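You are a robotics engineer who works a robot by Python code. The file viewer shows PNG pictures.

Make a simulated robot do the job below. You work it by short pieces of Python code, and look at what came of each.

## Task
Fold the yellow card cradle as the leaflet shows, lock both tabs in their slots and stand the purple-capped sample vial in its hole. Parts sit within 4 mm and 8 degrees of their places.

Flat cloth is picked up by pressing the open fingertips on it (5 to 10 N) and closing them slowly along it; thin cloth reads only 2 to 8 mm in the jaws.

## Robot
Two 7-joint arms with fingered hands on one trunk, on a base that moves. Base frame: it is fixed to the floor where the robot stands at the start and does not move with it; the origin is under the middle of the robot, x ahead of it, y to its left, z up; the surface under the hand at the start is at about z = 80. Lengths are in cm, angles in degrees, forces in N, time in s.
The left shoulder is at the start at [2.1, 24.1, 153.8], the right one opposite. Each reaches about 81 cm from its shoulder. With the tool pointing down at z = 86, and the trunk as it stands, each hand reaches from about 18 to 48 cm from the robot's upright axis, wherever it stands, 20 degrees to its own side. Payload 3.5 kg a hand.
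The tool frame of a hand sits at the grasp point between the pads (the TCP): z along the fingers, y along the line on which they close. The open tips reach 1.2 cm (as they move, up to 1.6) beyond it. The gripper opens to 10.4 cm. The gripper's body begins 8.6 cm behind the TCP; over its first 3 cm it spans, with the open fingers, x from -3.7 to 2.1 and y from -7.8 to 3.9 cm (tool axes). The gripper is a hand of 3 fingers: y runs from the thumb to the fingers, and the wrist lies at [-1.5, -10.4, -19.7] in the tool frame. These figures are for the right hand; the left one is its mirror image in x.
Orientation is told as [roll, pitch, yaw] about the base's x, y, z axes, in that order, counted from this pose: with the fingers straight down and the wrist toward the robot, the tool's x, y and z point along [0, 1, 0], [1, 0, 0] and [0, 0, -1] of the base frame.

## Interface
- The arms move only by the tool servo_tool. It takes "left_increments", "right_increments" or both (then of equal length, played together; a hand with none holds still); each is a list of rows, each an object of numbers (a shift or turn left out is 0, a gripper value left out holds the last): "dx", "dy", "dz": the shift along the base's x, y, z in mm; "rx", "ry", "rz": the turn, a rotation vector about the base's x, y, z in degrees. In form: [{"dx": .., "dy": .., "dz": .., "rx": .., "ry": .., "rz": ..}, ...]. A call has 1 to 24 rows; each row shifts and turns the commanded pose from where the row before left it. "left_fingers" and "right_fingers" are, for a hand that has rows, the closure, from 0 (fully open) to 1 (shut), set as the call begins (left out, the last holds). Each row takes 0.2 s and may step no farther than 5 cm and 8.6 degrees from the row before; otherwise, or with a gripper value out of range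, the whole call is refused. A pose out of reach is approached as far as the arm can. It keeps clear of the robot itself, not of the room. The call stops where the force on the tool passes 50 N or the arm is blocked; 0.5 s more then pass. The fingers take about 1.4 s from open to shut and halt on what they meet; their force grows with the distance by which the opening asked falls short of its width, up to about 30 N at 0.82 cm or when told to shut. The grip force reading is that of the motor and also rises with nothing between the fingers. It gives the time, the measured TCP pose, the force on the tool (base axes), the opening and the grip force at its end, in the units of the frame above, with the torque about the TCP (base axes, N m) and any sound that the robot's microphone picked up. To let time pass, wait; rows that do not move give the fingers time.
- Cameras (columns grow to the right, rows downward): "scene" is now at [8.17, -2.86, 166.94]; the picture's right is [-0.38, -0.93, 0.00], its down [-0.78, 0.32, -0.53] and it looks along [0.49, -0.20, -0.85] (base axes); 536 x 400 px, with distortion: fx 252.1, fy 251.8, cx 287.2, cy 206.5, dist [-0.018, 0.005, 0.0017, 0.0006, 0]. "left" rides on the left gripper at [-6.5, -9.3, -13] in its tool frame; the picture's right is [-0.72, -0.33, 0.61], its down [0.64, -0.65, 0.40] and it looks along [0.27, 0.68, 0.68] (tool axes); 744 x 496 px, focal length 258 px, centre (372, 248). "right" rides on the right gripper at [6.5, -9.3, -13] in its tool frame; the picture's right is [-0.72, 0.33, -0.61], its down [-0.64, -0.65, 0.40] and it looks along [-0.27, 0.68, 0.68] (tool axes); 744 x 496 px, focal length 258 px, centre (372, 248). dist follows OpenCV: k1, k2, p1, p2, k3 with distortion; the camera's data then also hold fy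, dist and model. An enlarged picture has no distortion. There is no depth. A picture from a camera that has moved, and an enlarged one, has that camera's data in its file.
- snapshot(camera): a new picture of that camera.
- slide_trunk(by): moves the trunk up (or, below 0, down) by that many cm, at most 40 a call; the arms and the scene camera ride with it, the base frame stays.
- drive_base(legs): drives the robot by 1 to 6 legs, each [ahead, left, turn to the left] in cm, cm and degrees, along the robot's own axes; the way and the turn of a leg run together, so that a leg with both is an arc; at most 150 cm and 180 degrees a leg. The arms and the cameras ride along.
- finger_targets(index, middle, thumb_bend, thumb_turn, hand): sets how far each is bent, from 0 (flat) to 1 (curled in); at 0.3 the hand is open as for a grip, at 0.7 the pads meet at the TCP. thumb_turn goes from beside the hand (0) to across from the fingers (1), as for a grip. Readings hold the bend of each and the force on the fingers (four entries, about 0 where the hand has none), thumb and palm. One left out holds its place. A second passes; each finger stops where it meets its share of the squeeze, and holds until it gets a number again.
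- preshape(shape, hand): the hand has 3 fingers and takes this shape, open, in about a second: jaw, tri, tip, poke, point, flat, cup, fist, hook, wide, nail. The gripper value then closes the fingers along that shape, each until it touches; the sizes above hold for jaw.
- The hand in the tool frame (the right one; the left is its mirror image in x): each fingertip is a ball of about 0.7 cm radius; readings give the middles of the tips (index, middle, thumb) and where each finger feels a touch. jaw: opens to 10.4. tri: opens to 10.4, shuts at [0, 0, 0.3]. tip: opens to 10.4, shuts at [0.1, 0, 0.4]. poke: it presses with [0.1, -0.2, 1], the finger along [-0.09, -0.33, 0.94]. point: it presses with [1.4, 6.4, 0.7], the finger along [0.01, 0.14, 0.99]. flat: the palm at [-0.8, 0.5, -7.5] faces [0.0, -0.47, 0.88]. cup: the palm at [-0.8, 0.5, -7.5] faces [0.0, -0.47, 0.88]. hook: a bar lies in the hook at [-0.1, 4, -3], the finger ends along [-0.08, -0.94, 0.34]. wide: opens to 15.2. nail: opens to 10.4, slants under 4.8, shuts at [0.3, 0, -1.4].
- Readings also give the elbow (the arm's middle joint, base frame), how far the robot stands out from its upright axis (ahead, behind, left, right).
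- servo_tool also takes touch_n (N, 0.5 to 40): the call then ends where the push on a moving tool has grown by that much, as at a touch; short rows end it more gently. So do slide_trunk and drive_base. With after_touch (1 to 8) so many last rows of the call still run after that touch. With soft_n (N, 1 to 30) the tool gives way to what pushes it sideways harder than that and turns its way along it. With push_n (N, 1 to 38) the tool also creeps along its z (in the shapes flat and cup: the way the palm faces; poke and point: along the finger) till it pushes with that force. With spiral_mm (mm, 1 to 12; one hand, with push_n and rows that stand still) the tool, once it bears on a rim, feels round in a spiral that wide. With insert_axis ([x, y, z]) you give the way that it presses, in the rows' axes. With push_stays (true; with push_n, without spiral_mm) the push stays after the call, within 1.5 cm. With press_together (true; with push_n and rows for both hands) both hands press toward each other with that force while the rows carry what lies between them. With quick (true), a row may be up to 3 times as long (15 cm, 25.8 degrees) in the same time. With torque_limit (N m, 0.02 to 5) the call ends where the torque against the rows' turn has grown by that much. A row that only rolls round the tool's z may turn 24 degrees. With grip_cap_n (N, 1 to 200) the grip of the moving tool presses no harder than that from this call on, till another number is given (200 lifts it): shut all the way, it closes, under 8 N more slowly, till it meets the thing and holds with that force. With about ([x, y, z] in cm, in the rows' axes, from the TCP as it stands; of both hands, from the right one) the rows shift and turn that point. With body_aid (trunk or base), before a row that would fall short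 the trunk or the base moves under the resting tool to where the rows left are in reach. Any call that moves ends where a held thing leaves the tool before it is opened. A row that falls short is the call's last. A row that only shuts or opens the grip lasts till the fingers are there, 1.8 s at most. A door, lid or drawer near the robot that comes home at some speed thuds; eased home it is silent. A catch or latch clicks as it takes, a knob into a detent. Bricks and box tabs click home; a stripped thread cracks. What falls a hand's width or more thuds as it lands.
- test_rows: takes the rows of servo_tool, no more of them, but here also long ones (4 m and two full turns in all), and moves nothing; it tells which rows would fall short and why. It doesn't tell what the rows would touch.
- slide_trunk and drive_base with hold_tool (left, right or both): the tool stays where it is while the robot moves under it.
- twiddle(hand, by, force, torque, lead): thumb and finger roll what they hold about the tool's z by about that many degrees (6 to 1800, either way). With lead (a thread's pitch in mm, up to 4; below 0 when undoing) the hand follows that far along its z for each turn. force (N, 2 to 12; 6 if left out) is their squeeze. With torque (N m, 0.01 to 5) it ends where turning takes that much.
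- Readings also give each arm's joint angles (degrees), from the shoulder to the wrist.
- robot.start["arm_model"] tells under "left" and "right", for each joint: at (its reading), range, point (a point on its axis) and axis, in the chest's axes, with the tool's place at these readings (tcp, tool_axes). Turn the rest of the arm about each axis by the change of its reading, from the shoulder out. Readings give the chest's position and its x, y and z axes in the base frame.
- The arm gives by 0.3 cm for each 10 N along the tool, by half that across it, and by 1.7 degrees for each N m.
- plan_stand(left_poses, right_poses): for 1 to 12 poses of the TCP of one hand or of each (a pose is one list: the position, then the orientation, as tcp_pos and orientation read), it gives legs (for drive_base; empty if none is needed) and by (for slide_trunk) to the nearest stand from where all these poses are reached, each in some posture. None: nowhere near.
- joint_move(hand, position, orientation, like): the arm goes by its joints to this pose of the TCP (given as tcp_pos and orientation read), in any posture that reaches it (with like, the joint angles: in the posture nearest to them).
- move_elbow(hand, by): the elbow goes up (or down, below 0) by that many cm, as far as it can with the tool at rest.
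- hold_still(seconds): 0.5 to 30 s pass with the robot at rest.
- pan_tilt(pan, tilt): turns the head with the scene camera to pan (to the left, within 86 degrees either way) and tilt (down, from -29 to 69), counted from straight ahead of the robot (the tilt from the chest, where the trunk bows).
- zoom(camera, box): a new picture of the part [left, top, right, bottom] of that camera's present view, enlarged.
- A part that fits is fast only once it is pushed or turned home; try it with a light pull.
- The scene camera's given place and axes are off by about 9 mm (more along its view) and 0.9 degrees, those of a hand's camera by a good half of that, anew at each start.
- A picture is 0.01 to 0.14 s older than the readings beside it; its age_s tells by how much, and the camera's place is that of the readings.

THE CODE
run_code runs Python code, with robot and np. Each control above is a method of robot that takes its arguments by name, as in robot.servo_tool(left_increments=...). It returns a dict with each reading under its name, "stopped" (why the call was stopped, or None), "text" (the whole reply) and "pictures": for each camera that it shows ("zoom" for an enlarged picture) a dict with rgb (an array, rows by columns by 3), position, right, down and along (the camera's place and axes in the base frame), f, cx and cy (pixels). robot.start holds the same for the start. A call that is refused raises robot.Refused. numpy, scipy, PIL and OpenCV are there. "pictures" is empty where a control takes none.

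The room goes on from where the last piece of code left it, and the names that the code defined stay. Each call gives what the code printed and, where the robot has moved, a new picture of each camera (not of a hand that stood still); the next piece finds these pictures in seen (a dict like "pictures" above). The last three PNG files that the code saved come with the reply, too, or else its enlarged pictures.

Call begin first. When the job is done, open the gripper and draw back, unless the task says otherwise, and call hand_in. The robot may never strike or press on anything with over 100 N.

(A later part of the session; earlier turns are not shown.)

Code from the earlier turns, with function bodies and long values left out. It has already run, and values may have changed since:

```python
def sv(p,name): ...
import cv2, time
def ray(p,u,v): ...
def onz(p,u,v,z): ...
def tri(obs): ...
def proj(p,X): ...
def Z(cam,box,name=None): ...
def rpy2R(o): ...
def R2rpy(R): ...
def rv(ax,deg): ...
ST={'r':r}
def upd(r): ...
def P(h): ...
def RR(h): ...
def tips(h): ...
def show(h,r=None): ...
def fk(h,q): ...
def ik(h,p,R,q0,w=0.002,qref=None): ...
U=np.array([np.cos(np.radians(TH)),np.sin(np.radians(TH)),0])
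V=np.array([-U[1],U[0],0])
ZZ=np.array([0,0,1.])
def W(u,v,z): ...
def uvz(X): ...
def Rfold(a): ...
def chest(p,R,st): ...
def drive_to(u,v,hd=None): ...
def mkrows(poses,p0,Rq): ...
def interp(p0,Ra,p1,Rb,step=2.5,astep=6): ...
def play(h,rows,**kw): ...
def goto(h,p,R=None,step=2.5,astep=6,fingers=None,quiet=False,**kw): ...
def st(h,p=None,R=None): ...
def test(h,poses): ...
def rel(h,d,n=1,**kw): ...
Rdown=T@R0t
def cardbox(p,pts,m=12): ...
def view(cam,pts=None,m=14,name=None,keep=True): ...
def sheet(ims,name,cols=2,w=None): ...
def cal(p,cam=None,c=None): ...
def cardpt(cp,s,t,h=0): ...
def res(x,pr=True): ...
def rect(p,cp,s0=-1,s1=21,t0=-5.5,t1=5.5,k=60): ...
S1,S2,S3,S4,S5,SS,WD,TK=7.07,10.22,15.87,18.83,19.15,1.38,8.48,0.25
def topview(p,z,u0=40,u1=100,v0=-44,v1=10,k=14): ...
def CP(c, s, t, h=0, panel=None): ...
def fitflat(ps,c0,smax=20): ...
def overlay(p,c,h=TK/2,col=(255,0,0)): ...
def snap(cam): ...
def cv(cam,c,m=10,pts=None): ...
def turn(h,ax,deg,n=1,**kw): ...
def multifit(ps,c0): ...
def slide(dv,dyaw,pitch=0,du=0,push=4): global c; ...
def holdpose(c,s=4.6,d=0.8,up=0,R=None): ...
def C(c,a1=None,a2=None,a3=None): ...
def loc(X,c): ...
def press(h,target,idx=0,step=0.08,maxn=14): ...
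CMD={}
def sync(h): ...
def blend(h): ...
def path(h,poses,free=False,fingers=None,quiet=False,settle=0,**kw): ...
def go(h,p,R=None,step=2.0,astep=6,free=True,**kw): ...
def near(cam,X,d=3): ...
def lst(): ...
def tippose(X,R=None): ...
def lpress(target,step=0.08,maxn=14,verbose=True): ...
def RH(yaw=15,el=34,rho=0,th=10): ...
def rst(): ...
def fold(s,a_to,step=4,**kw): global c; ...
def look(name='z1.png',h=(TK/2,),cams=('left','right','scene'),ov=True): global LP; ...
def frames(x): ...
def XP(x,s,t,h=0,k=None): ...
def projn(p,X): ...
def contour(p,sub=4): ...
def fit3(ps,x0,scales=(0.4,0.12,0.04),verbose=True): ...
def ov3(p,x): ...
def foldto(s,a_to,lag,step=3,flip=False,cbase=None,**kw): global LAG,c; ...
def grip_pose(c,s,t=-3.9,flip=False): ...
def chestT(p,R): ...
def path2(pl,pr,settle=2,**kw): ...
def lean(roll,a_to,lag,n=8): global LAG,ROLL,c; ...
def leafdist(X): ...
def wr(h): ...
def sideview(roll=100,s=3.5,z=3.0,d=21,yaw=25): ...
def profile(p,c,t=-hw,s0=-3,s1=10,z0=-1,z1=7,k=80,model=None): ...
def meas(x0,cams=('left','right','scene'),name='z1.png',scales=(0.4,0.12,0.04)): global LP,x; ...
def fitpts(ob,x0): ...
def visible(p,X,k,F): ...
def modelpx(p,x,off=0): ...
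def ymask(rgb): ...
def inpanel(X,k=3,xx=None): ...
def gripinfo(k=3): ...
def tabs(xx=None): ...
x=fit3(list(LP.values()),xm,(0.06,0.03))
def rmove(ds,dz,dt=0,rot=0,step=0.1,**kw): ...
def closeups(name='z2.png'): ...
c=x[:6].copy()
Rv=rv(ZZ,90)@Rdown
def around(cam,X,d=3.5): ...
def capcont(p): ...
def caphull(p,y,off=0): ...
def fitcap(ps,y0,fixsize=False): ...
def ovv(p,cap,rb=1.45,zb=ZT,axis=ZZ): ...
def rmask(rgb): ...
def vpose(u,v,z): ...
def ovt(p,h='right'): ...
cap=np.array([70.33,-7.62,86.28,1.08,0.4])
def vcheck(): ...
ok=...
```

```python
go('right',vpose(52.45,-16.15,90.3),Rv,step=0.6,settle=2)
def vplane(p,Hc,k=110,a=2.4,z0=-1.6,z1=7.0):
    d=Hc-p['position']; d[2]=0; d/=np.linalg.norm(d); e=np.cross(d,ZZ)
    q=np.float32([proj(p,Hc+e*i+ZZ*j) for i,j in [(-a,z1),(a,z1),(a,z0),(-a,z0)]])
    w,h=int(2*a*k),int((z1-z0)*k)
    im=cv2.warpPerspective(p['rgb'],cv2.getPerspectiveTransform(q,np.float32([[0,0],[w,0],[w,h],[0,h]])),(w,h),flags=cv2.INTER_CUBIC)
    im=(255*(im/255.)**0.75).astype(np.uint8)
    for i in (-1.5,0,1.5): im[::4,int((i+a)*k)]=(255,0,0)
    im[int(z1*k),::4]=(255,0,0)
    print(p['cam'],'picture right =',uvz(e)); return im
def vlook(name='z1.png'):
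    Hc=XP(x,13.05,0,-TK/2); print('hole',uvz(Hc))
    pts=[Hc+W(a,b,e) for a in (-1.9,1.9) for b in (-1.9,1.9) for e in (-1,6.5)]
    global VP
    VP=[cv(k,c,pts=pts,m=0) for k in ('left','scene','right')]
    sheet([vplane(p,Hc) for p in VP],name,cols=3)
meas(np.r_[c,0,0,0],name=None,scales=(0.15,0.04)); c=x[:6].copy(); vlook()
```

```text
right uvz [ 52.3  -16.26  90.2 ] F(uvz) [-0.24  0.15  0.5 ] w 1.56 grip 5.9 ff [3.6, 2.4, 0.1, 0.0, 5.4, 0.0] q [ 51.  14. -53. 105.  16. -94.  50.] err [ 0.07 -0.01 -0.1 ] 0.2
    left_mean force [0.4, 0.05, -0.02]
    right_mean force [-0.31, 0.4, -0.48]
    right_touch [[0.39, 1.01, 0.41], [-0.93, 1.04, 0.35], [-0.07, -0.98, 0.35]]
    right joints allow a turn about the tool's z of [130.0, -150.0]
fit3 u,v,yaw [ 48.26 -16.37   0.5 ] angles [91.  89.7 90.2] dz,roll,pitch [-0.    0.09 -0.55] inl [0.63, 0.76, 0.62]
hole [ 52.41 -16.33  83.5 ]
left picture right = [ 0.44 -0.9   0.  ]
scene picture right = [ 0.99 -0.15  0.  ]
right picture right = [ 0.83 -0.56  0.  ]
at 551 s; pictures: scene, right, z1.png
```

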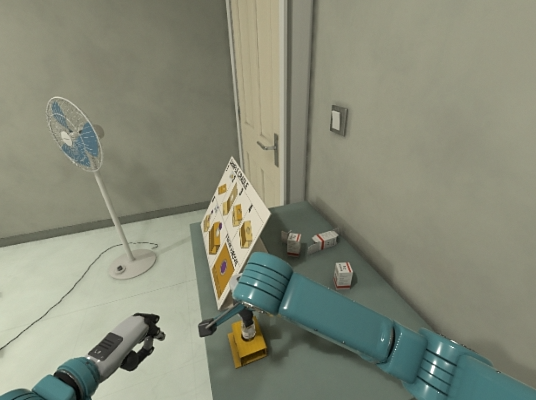

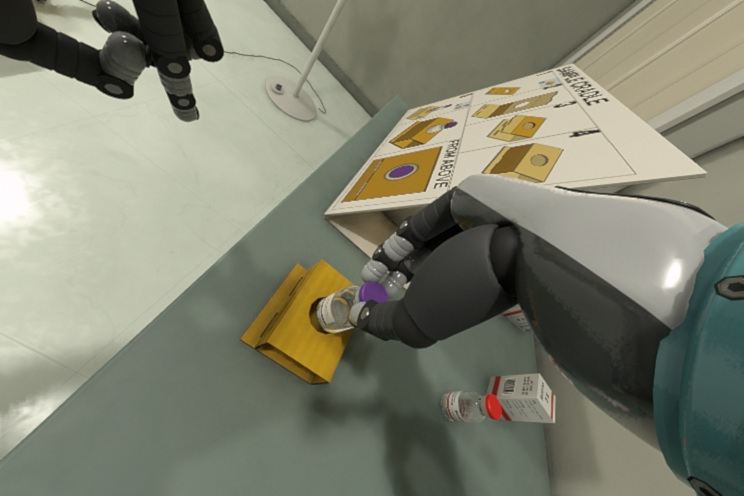

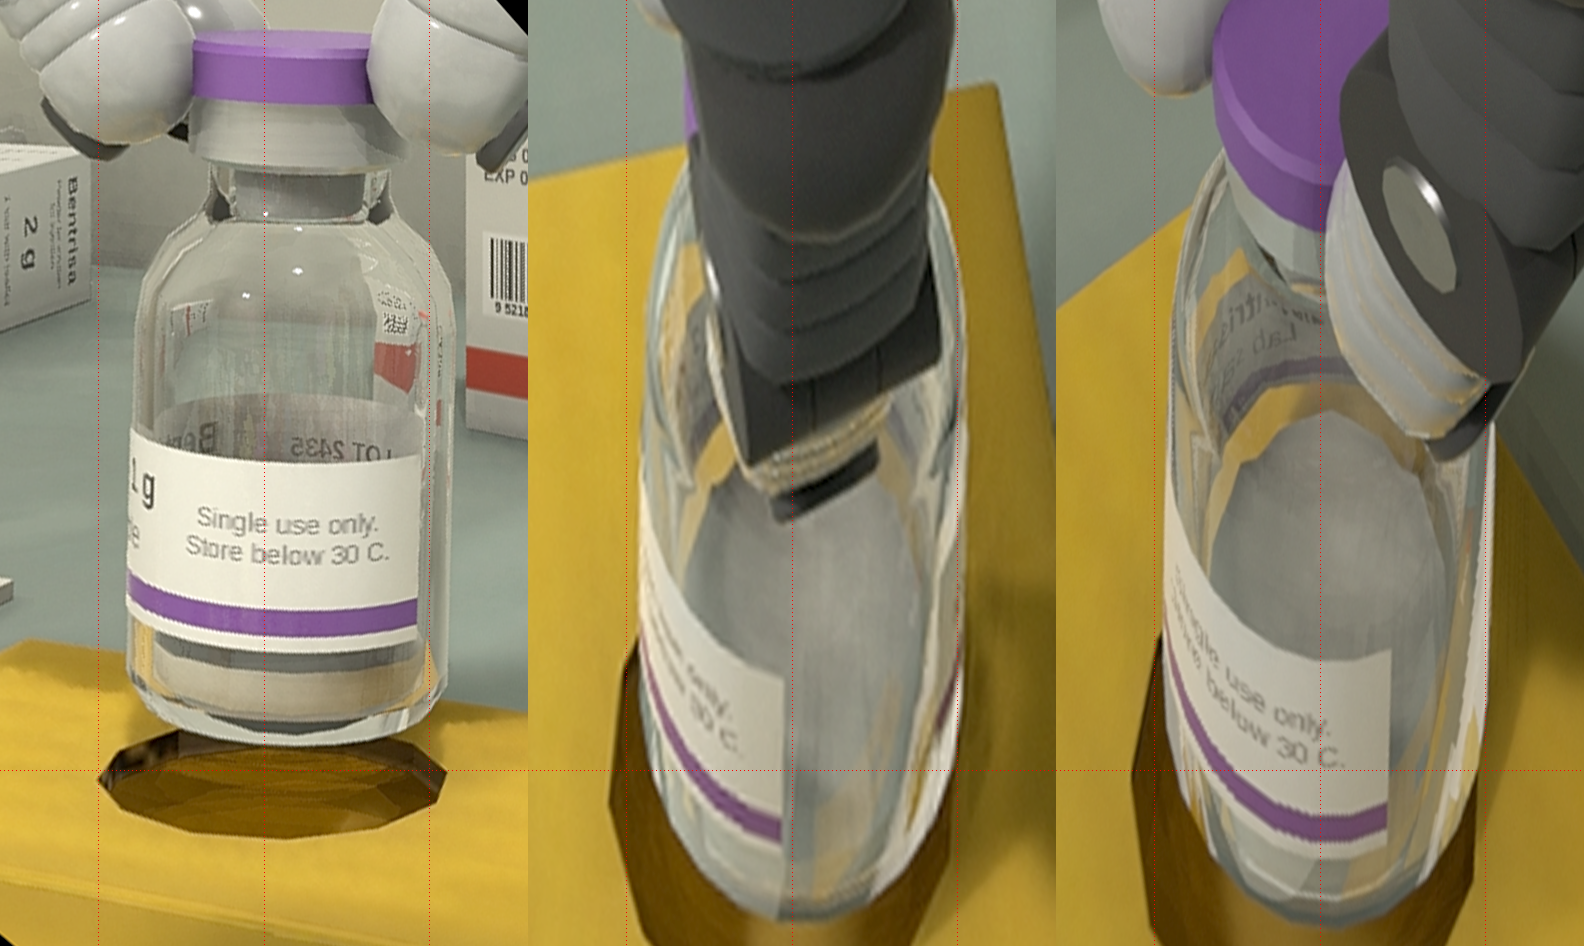

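```python
p,R=CMD['right'][:2]; foot=W(52.56,-16.4,84.3); Q=rv(V,-1.1)@rv(U,-1.2)
go('right',foot+Q@(p-foot)+W(-0.15,0.07,-0.45),Q@R,step=0.15,astep=0.5,free=False,settle=2)
vlook()
```

```text
right uvz [ 51.98 -15.98  89.86] F(uvz) [ 0.92 -0.    0.2 ] w 1.32 grip 5.4 ff [3.3, 3.2, 0.0, 0.1, 5.6, 0.1] q [ 52.  13. -54. 103.  16. -95.  49.] err [0.01 0.08 0.03] 0.1
    left_mean force [0.3, -0.32, -0.13]
    right_mean force [-0.06, -0.14, -0.11]
    right_touch [[0.31, 0.94, 0.47], [-0.82, 0.95, 0.51], [-0.1, -1.17, 0.33]]
    right joints allow a turn about the tool's z of [40.0, -140.0]
hole [ 52.41 -16.33  83.5 ]
left picture right = [ 0.44 -0.9   0.  ]
scene picture right = [ 0.99 -0.15  0.  ]
right picture right = [ 0.8 -0.6  0. ]
at 552 s; pictures: scene, right, z1.png
```

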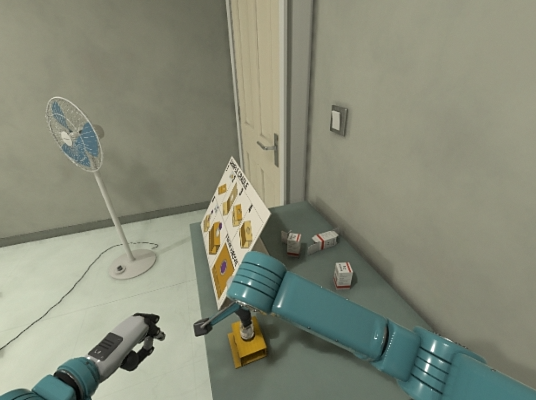

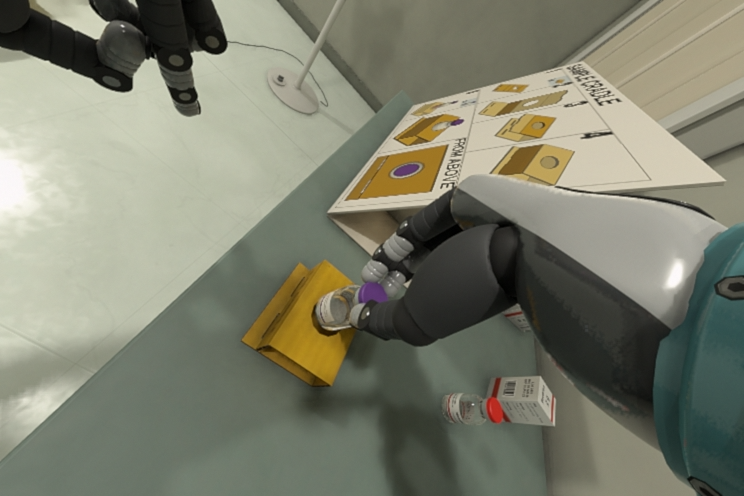

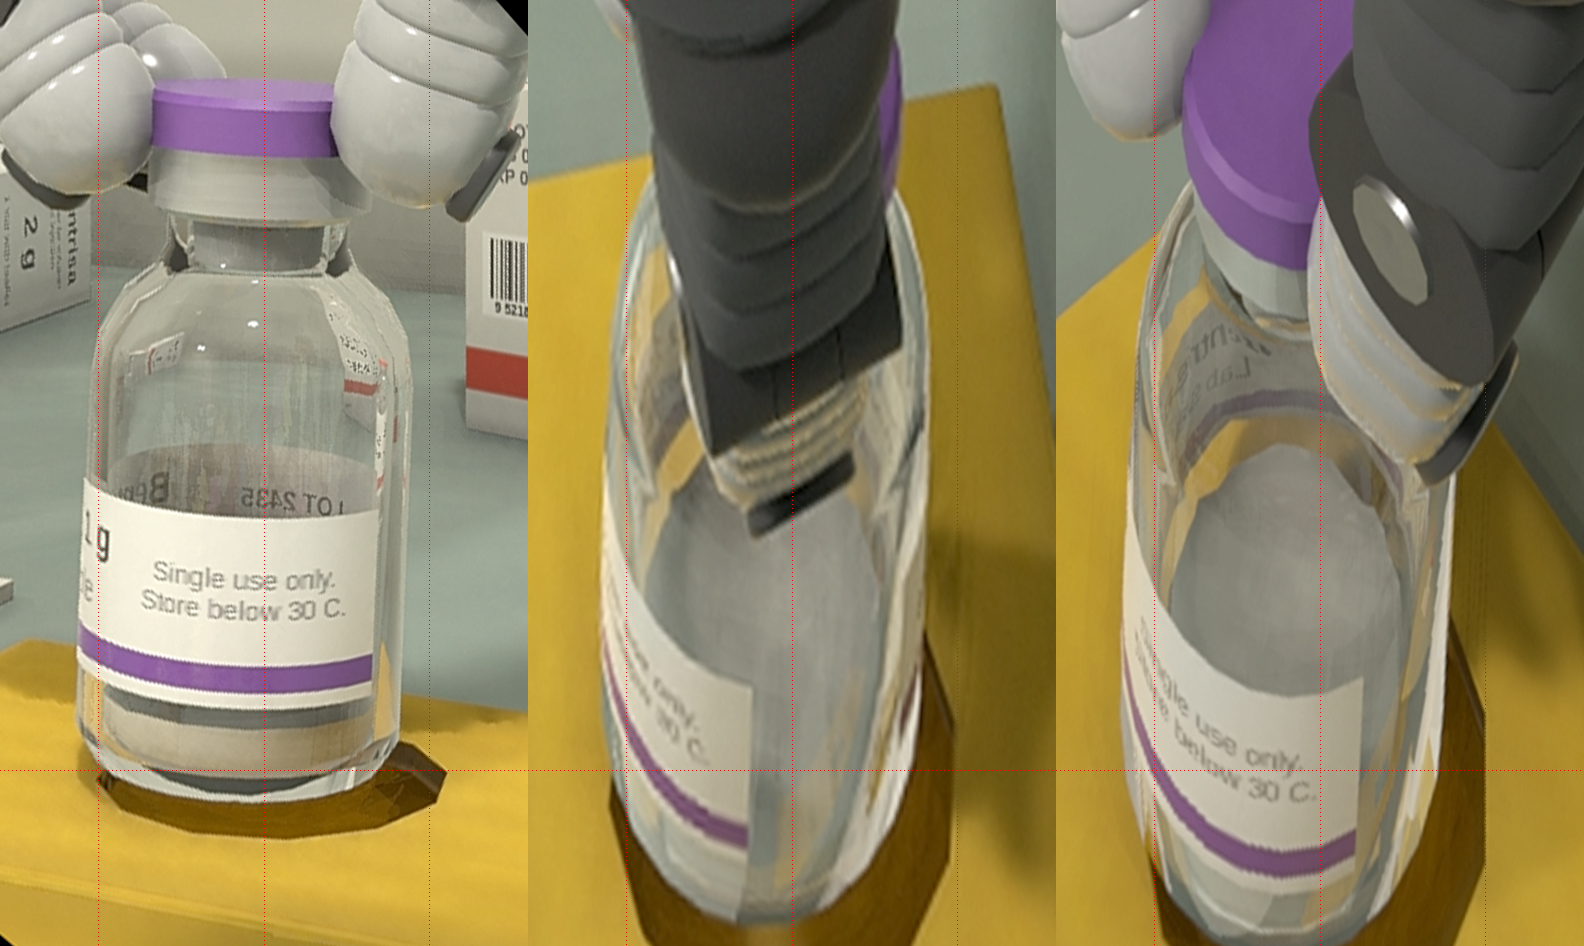

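```python
go('right',CMD['right'][0]+W(0.16,-0.26,0.03),step=0.1,free=False,settle=4)
vlook()
```

```text
right uvz [ 52.07 -16.32  89.75] F(uvz) [-0.57  0.28  0.3 ] w 1.32 grip 5.4 ff [3.2, 2.9, 0.0, 0.0, 5.4, 0.0] q [ 52.  13. -54. 104.  16. -95.  50.] err [-0.07 -0.   -0.11] 0.1
    left_mean force [0.24, -0.02, -0.19]
    right_mean force [-0.06, 0.32, -0.61]
    right_touch [[0.25, 1.0, 0.43], [-0.77, 1.05, 0.38], [0.01, -1.09, 0.35]]
    right joints allow a turn about the tool's z of [120.0, -140.0]
hole [ 52.41 -16.33  83.5 ]
left picture right = [ 0.44 -0.9   0.  ]
scene picture right = [ 0.99 -0.15  0.  ]
right picture right = [ 0.81 -0.58  0.  ]
at 554 s; pictures: scene, right, z1.png
```

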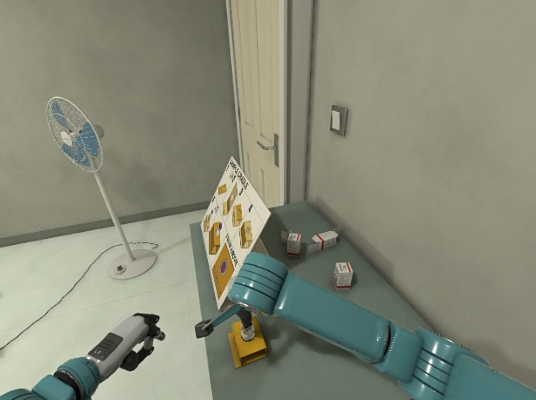

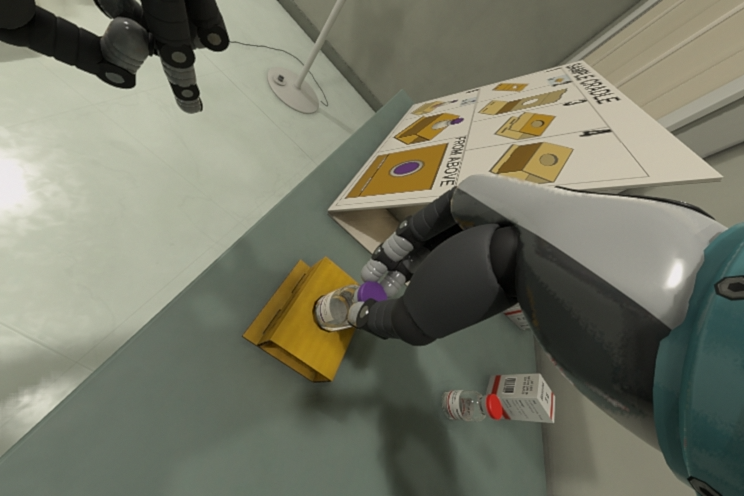

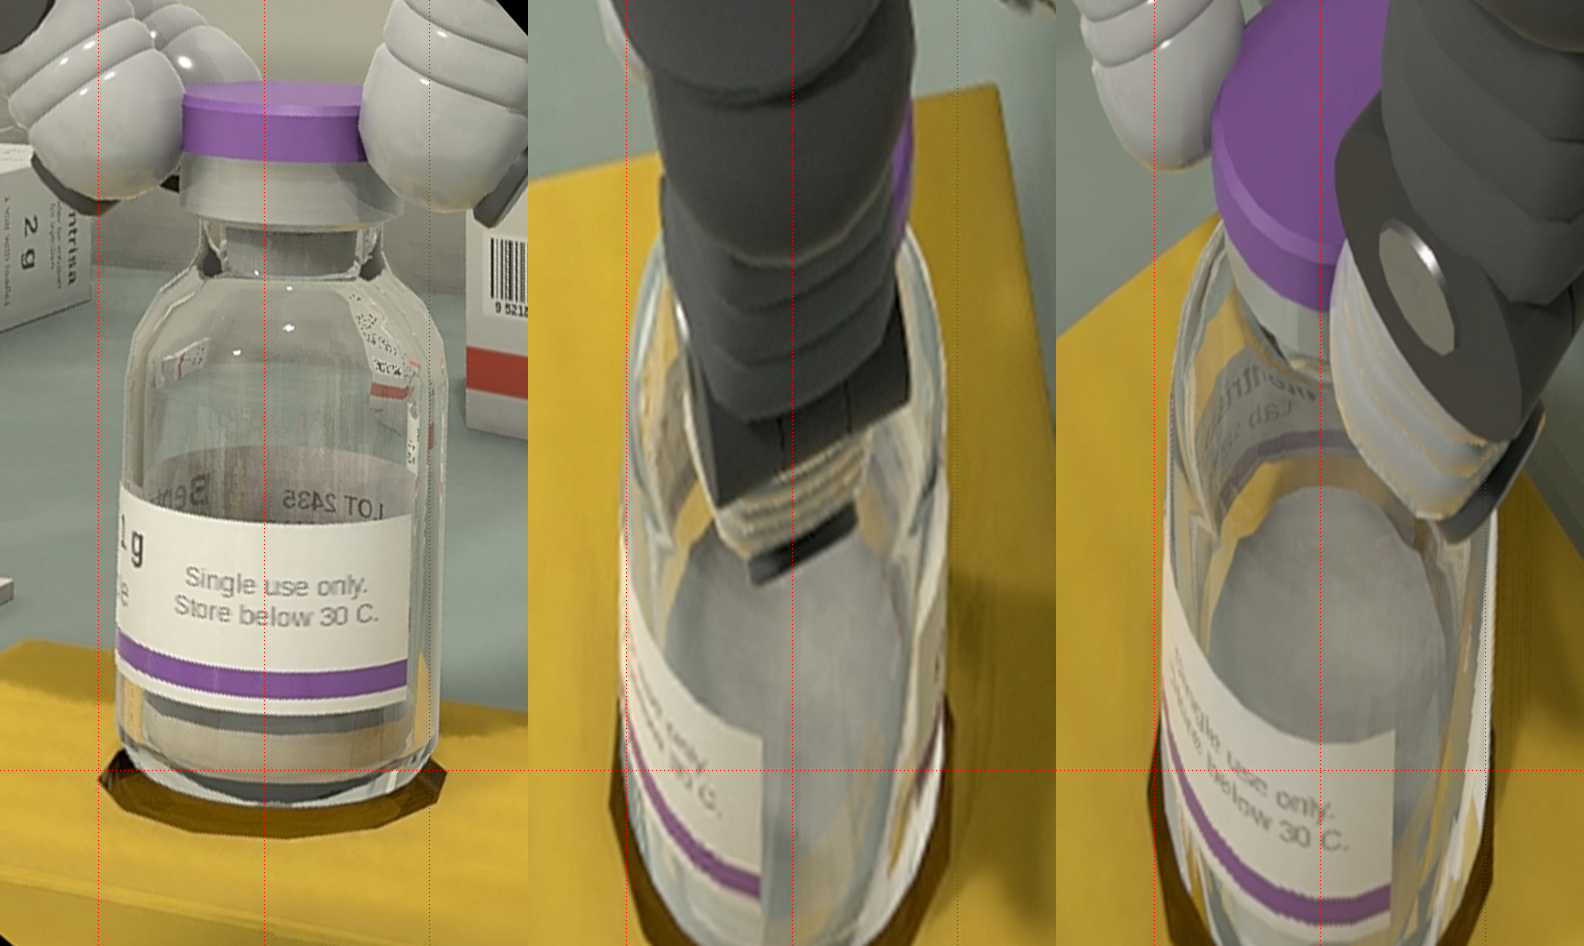

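```python
r=robot.hold_still(seconds=0.6)
print(r['text'])
import inspect
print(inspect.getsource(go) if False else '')
print(uvz(P('right')), CMD['right'])
vlook()
```

```text
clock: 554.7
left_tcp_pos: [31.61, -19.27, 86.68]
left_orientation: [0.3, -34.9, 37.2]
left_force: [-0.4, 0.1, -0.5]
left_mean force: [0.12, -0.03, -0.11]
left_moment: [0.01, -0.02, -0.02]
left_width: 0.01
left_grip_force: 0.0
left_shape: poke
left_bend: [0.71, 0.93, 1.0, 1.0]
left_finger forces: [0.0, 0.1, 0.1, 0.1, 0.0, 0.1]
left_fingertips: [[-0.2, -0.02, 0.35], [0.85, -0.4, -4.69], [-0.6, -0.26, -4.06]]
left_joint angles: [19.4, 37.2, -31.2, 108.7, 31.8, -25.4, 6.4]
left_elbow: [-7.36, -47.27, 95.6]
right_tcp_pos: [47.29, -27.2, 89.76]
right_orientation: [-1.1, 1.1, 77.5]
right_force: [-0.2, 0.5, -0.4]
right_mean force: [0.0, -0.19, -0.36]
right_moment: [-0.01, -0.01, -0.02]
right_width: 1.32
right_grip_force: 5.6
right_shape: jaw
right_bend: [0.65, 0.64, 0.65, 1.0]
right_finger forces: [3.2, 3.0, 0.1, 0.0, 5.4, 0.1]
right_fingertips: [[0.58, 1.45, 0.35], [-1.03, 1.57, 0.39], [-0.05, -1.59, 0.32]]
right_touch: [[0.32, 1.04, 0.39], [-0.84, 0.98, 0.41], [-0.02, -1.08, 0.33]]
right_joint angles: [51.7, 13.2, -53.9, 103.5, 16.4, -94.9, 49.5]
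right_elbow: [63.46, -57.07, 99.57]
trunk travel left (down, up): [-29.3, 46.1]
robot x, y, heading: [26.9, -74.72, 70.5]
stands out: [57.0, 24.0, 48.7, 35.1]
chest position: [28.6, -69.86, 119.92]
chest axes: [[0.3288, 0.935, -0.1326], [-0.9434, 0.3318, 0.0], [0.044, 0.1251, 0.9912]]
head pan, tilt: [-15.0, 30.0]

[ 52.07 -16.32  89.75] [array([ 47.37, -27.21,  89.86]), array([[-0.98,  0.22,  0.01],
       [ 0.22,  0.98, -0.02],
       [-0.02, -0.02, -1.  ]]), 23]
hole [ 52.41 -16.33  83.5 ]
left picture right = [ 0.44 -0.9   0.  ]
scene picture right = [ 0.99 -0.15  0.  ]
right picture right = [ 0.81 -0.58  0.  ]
at 555 s; pictures: scene, z1.png
```

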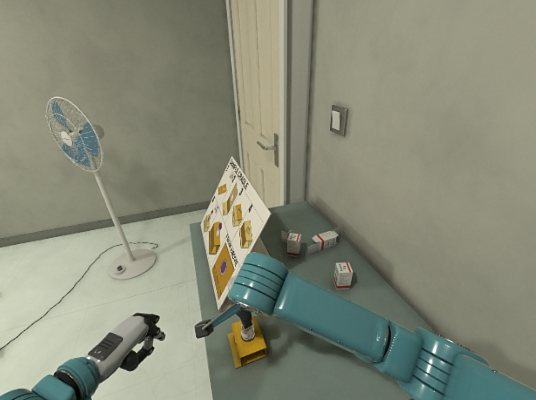

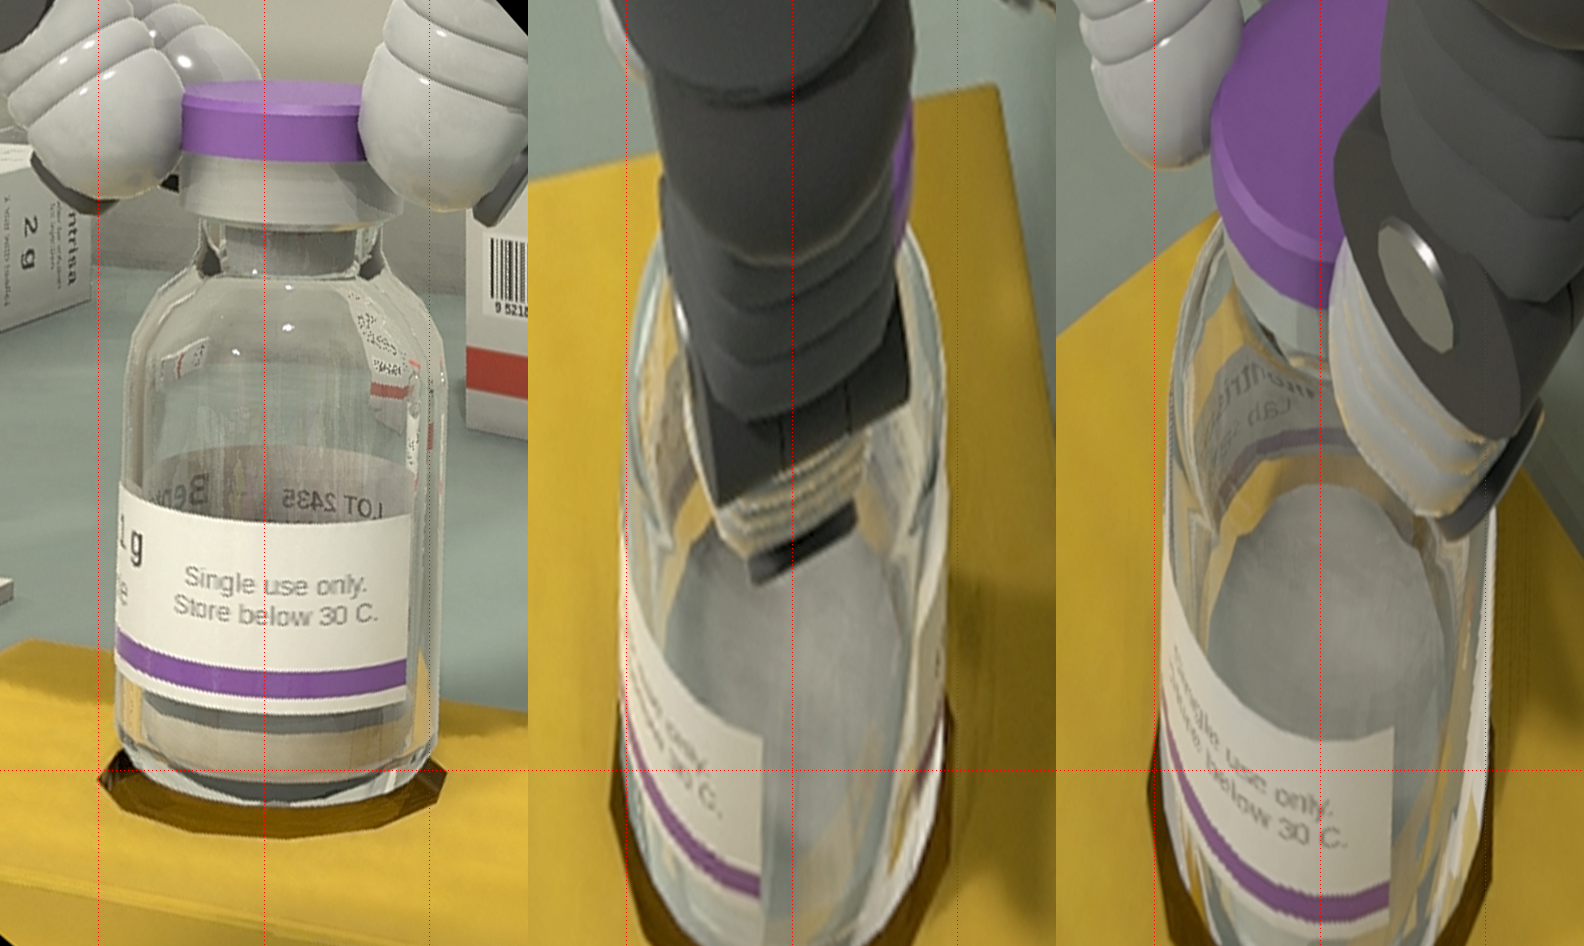

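```python
for i in range(3):
    p=CMD['right'][0]+(-0.33)*ZZ+0.012*V-0.005*U
    r=go('right',p,step=0.15,free=False,settle=2,quiet=True)
    print(np.round(uvz(P('right')),2), r.get('right_mean force'), r['stopped'], r['right_finger forces'], r.get('heard'))
    f=r.get('right_mean force')
    if f is not None and (f[2]>1.0 or np.hypot(f[0],f[1])>1.0): break
vlook()
```

```text
[ 52.15 -16.27  89.53] [0.19, 0.34, 0.02] None [3.1, 2.9, 0.1, 0.1, 5.4, 0.1] None
[ 52.09 -16.44  89.18] [-0.09, -0.25, -0.2] None [3.2, 3.0, 0.0, 0.0, 5.3, 0.0] None
[ 52.13 -16.42  88.76] [0.33, 0.23, -0.57] None [2.6, 3.5, 0.0, 0.0, 5.7, 0.0] None
hole [ 52.41 -16.33  83.5 ]
left picture right = [ 0.44 -0.9   0.  ]
scene picture right = [ 0.99 -0.15  0.  ]
right picture right = [ 0.81 -0.58  0.  ]
at 558 s; pictures: scene, right, z1.png
```

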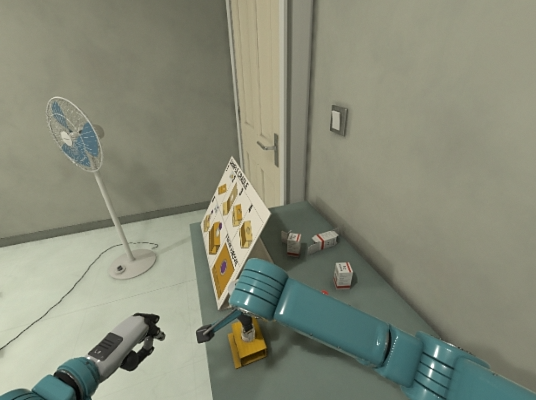

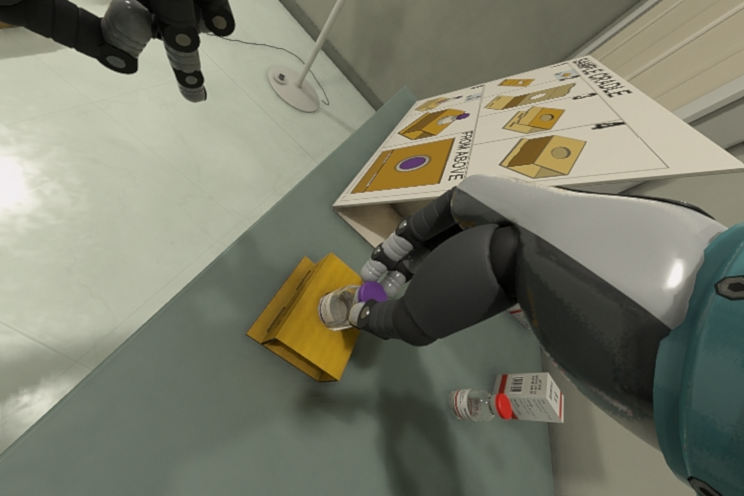

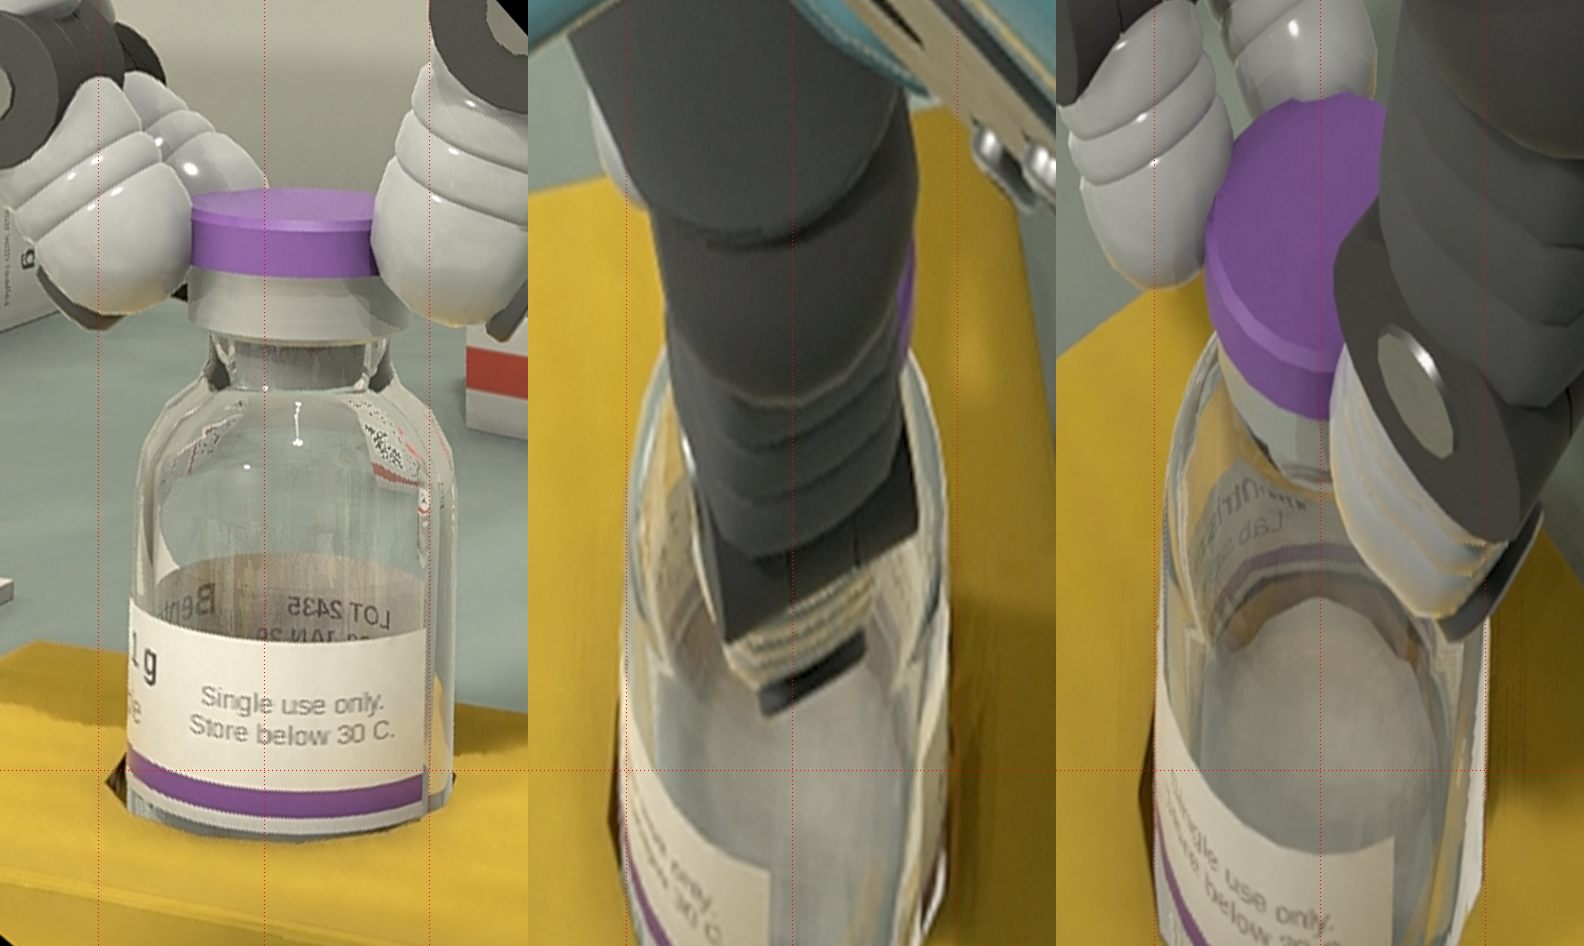

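```python
for i in range(5):
    p=CMD['right'][0]+(-0.36)*ZZ+0.025*V-0.012*U
    r=go('right',p,step=0.15,free=False,settle=2,quiet=True)
    print(np.round(uvz(P('right')),2), r.get('right_mean force'), r['stopped'], r['right_finger forces'], r.get('heard'))
    f=r.get('right_mean force')
    if f is not None and (f[2]>1.0 or np.hypot(f[0],f[1])>1.2): break
vlook()
```

```text
[ 52.22 -16.43  88.32] [-0.02, -0.25, 0.18] None [3.5, 3.2, 0.1, 0.0, 5.9, 0.1] None
[ 52.11 -16.31  88.14] [0.12, -0.14, -0.56] None [2.8, 3.0, 0.1, 0.0, 5.3, 0.0] None
[ 52.11 -16.4   87.69] [0.17, 0.49, -0.42] None [2.9, 3.0, 0.0, 0.0, 5.3, 0.0] None
[ 52.09 -16.31  87.33] [-0.32, 0.12, -0.8] None [2.7, 3.2, 0.0, 0.1, 5.4, 0.0] None
[ 52.  -16.2  87. ] [0.25, -0.69, -0.12] None [2.8, 3.1, 0.1, 0.0, 5.3, 0.0] None
hole [ 52.41 -16.33  83.5 ]
left picture right = [ 0.44 -0.9   0.  ]
scene picture right = [ 0.99 -0.15  0.  ]
right picture right = [ 0.81 -0.59  0.  ]
at 564 s; pictures: scene, right, z1.png
```

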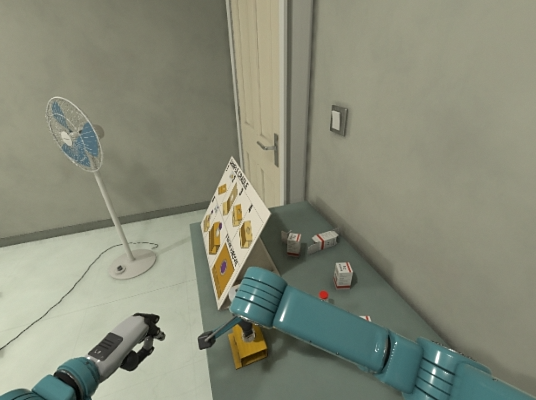

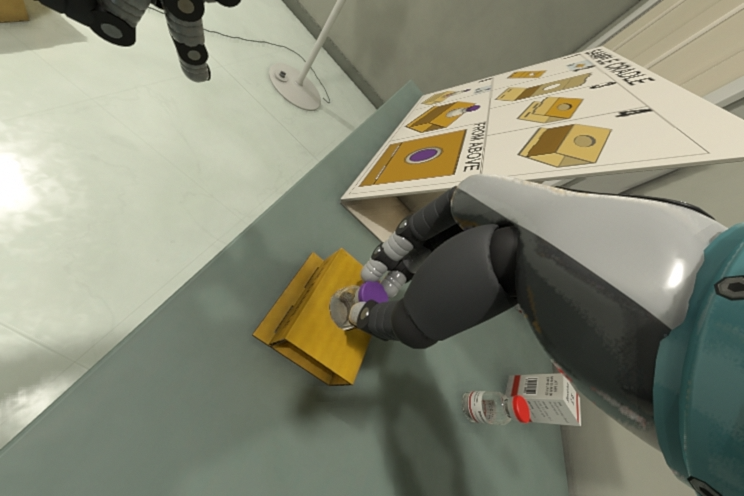

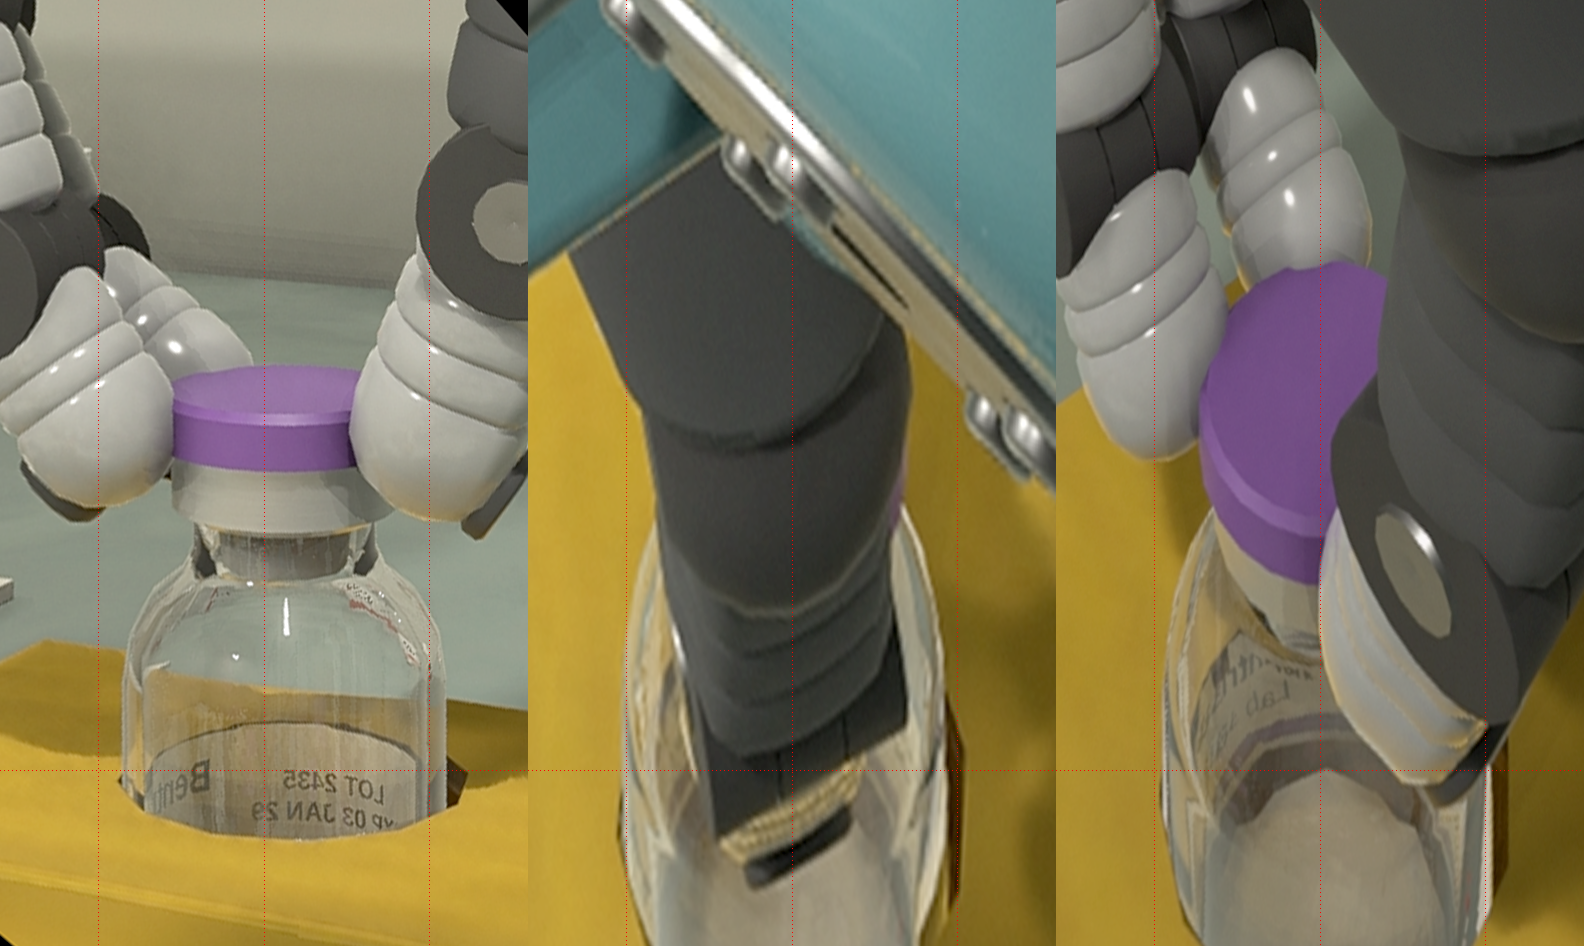

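```python
for i in range(7):
    p=CMD['right'][0]+(-0.15)*ZZ+((-0.02*V+0.025*U) if i<3 else 0)
    r=go('right',p,step=0.15,free=False,settle=3,quiet=True)
    print(np.round(uvz(P('right')),2), np.round(uvz(CMD['right'][0]),2), r.get('right_mean force'), r['stopped'], r['right_finger forces'], r.get('heard'))
    f=r.get('right_mean force')
    if f is not None and (f[2]>1.0 or np.hypot(f[0],f[1])>1.5): break
vlook()
```

```text
[ 52.18 -16.23  86.9 ] [ 52.08 -16.17  86.92] [0.01, 0.32, -0.12] None [2.8, 3.0, 0.0, 0.1, 5.3, 0.1] None
[ 52.07 -16.24  86.79] [ 52.11 -16.19  86.77] [-0.04, 0.17, -0.41] None [2.8, 3.1, 0.1, 0.1, 5.3, 0.0] None
[ 52.12 -16.21  86.71] [ 52.13 -16.21  86.62] [0.1, 0.24, -0.28] None [2.7, 3.1, 0.1, 0.1, 5.3, 0.0] None
[ 52.09 -16.18  86.45] [ 52.13 -16.21  86.47] [0.14, -0.22, 0.03] None [2.7, 3.1, 0.1, 0.0, 5.3, 0.1] None
[ 52.05 -16.31  86.46] [ 52.13 -16.21  86.32] [0.05, -0.36, 3.05] None [4.5, 3.9, 0.0, 0.1, 7.9, 0.0] None
hole [ 52.41 -16.33  83.5 ]
left picture right = [ 0.44 -0.9   0.  ]
scene picture right = [ 0.99 -0.15  0.  ]
right picture right = [ 0.81 -0.58  0.  ]
at 569 s; pictures: scene, right, z1.png
```

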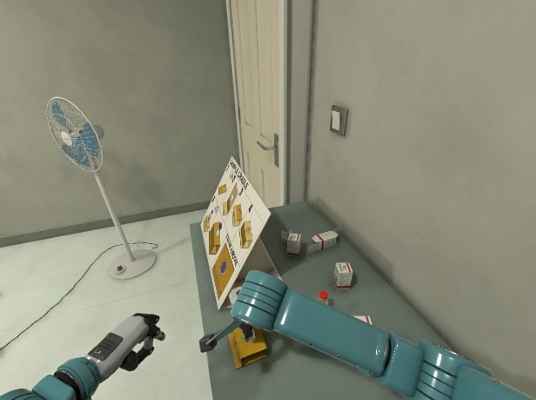

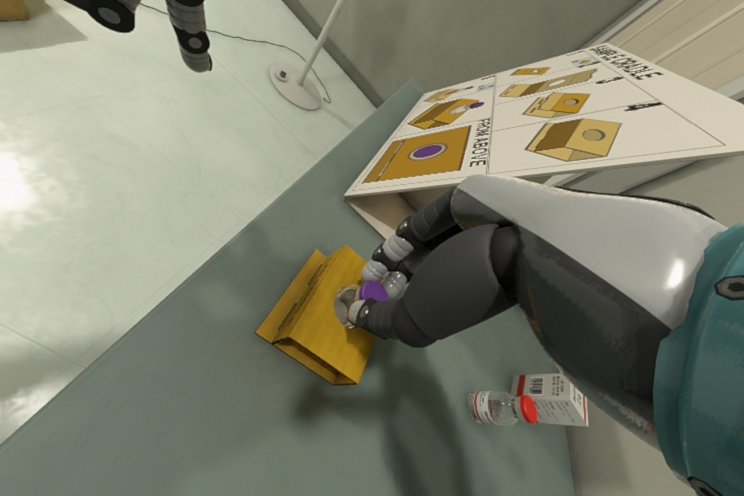

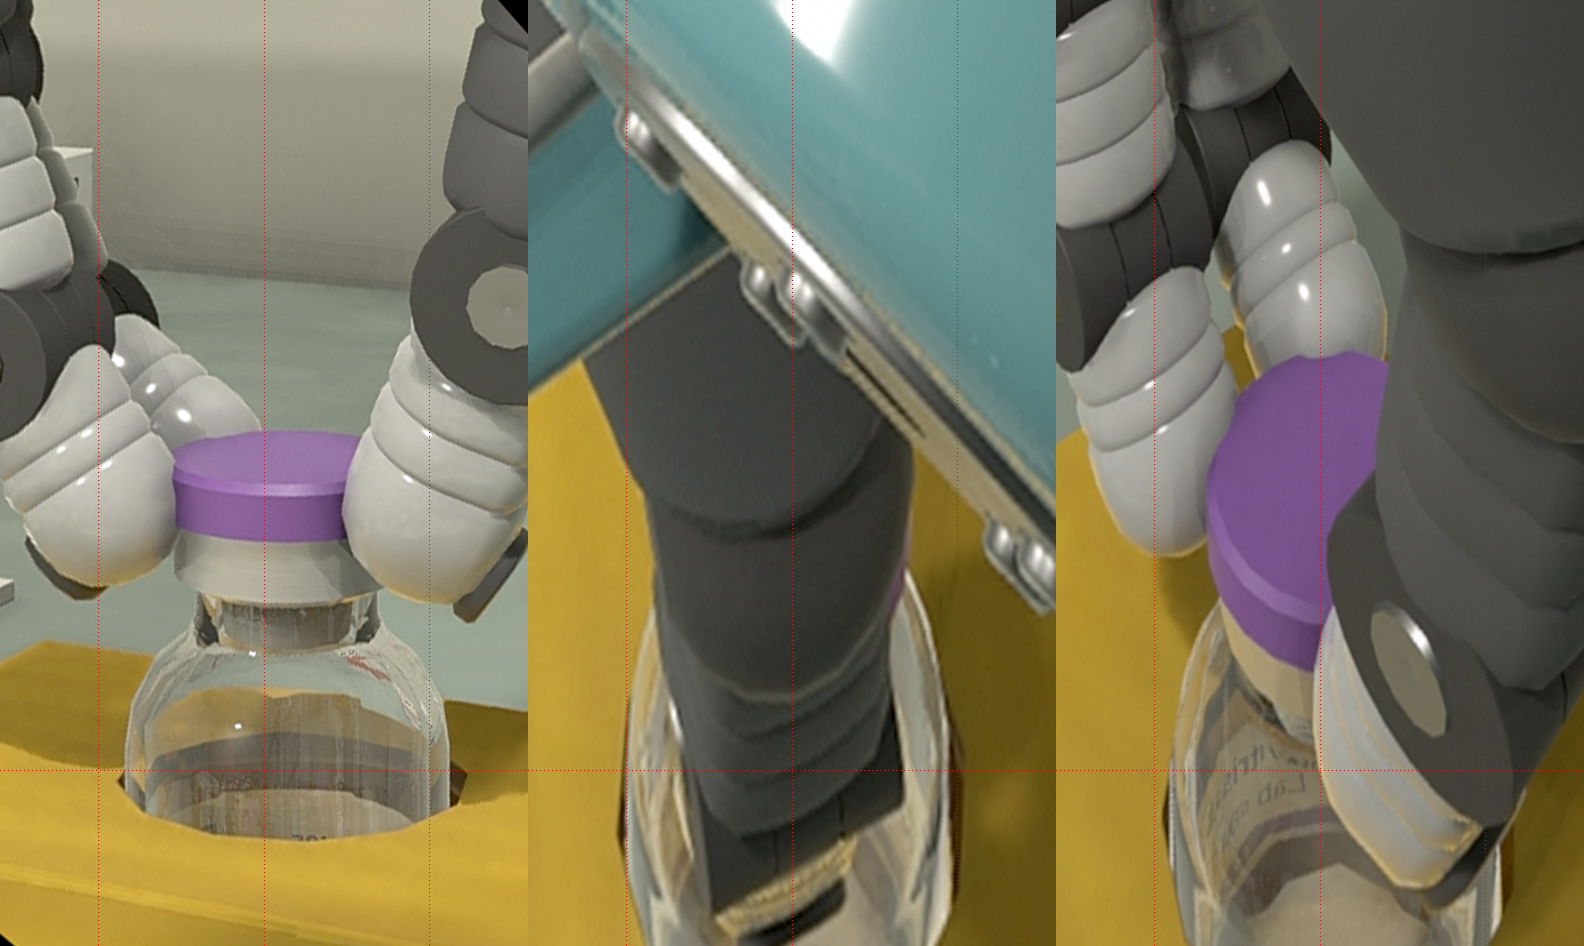

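```python
r=go('right',CMD['right'][0]+0.05*ZZ,step=0.1,free=False,settle=2,quiet=True)
print(r.get('right_mean force'))
r=robot.servo_tool(right_increments=[{}]*6,right_fingers=0.66)
ST['r']=r
print(r['right_width'],r['right_finger forces'],r.get('right_mean force'),r['right_fingertips'],r.get('heard'),r['stopped'])
vlook()
```

```text
[0.21, 0.18, 1.49]
3.29 [0.0, 0.0, 0.0, 0.0, 0.0, 0.0] [-0.06, -0.01, 0.17] [[0.59, 2.39, 0.46], [-1.13, 2.43, 0.42], [-0.02, -2.6, 0.29]] None None
hole [ 52.41 -16.33  83.5 ]
left picture right = [ 0.44 -0.9   0.  ]
scene picture right = [ 0.99 -0.15  0.  ]
right picture right = [ 0.81 -0.58  0.  ]
at 573 s; pictures: scene, right, z1.png
```

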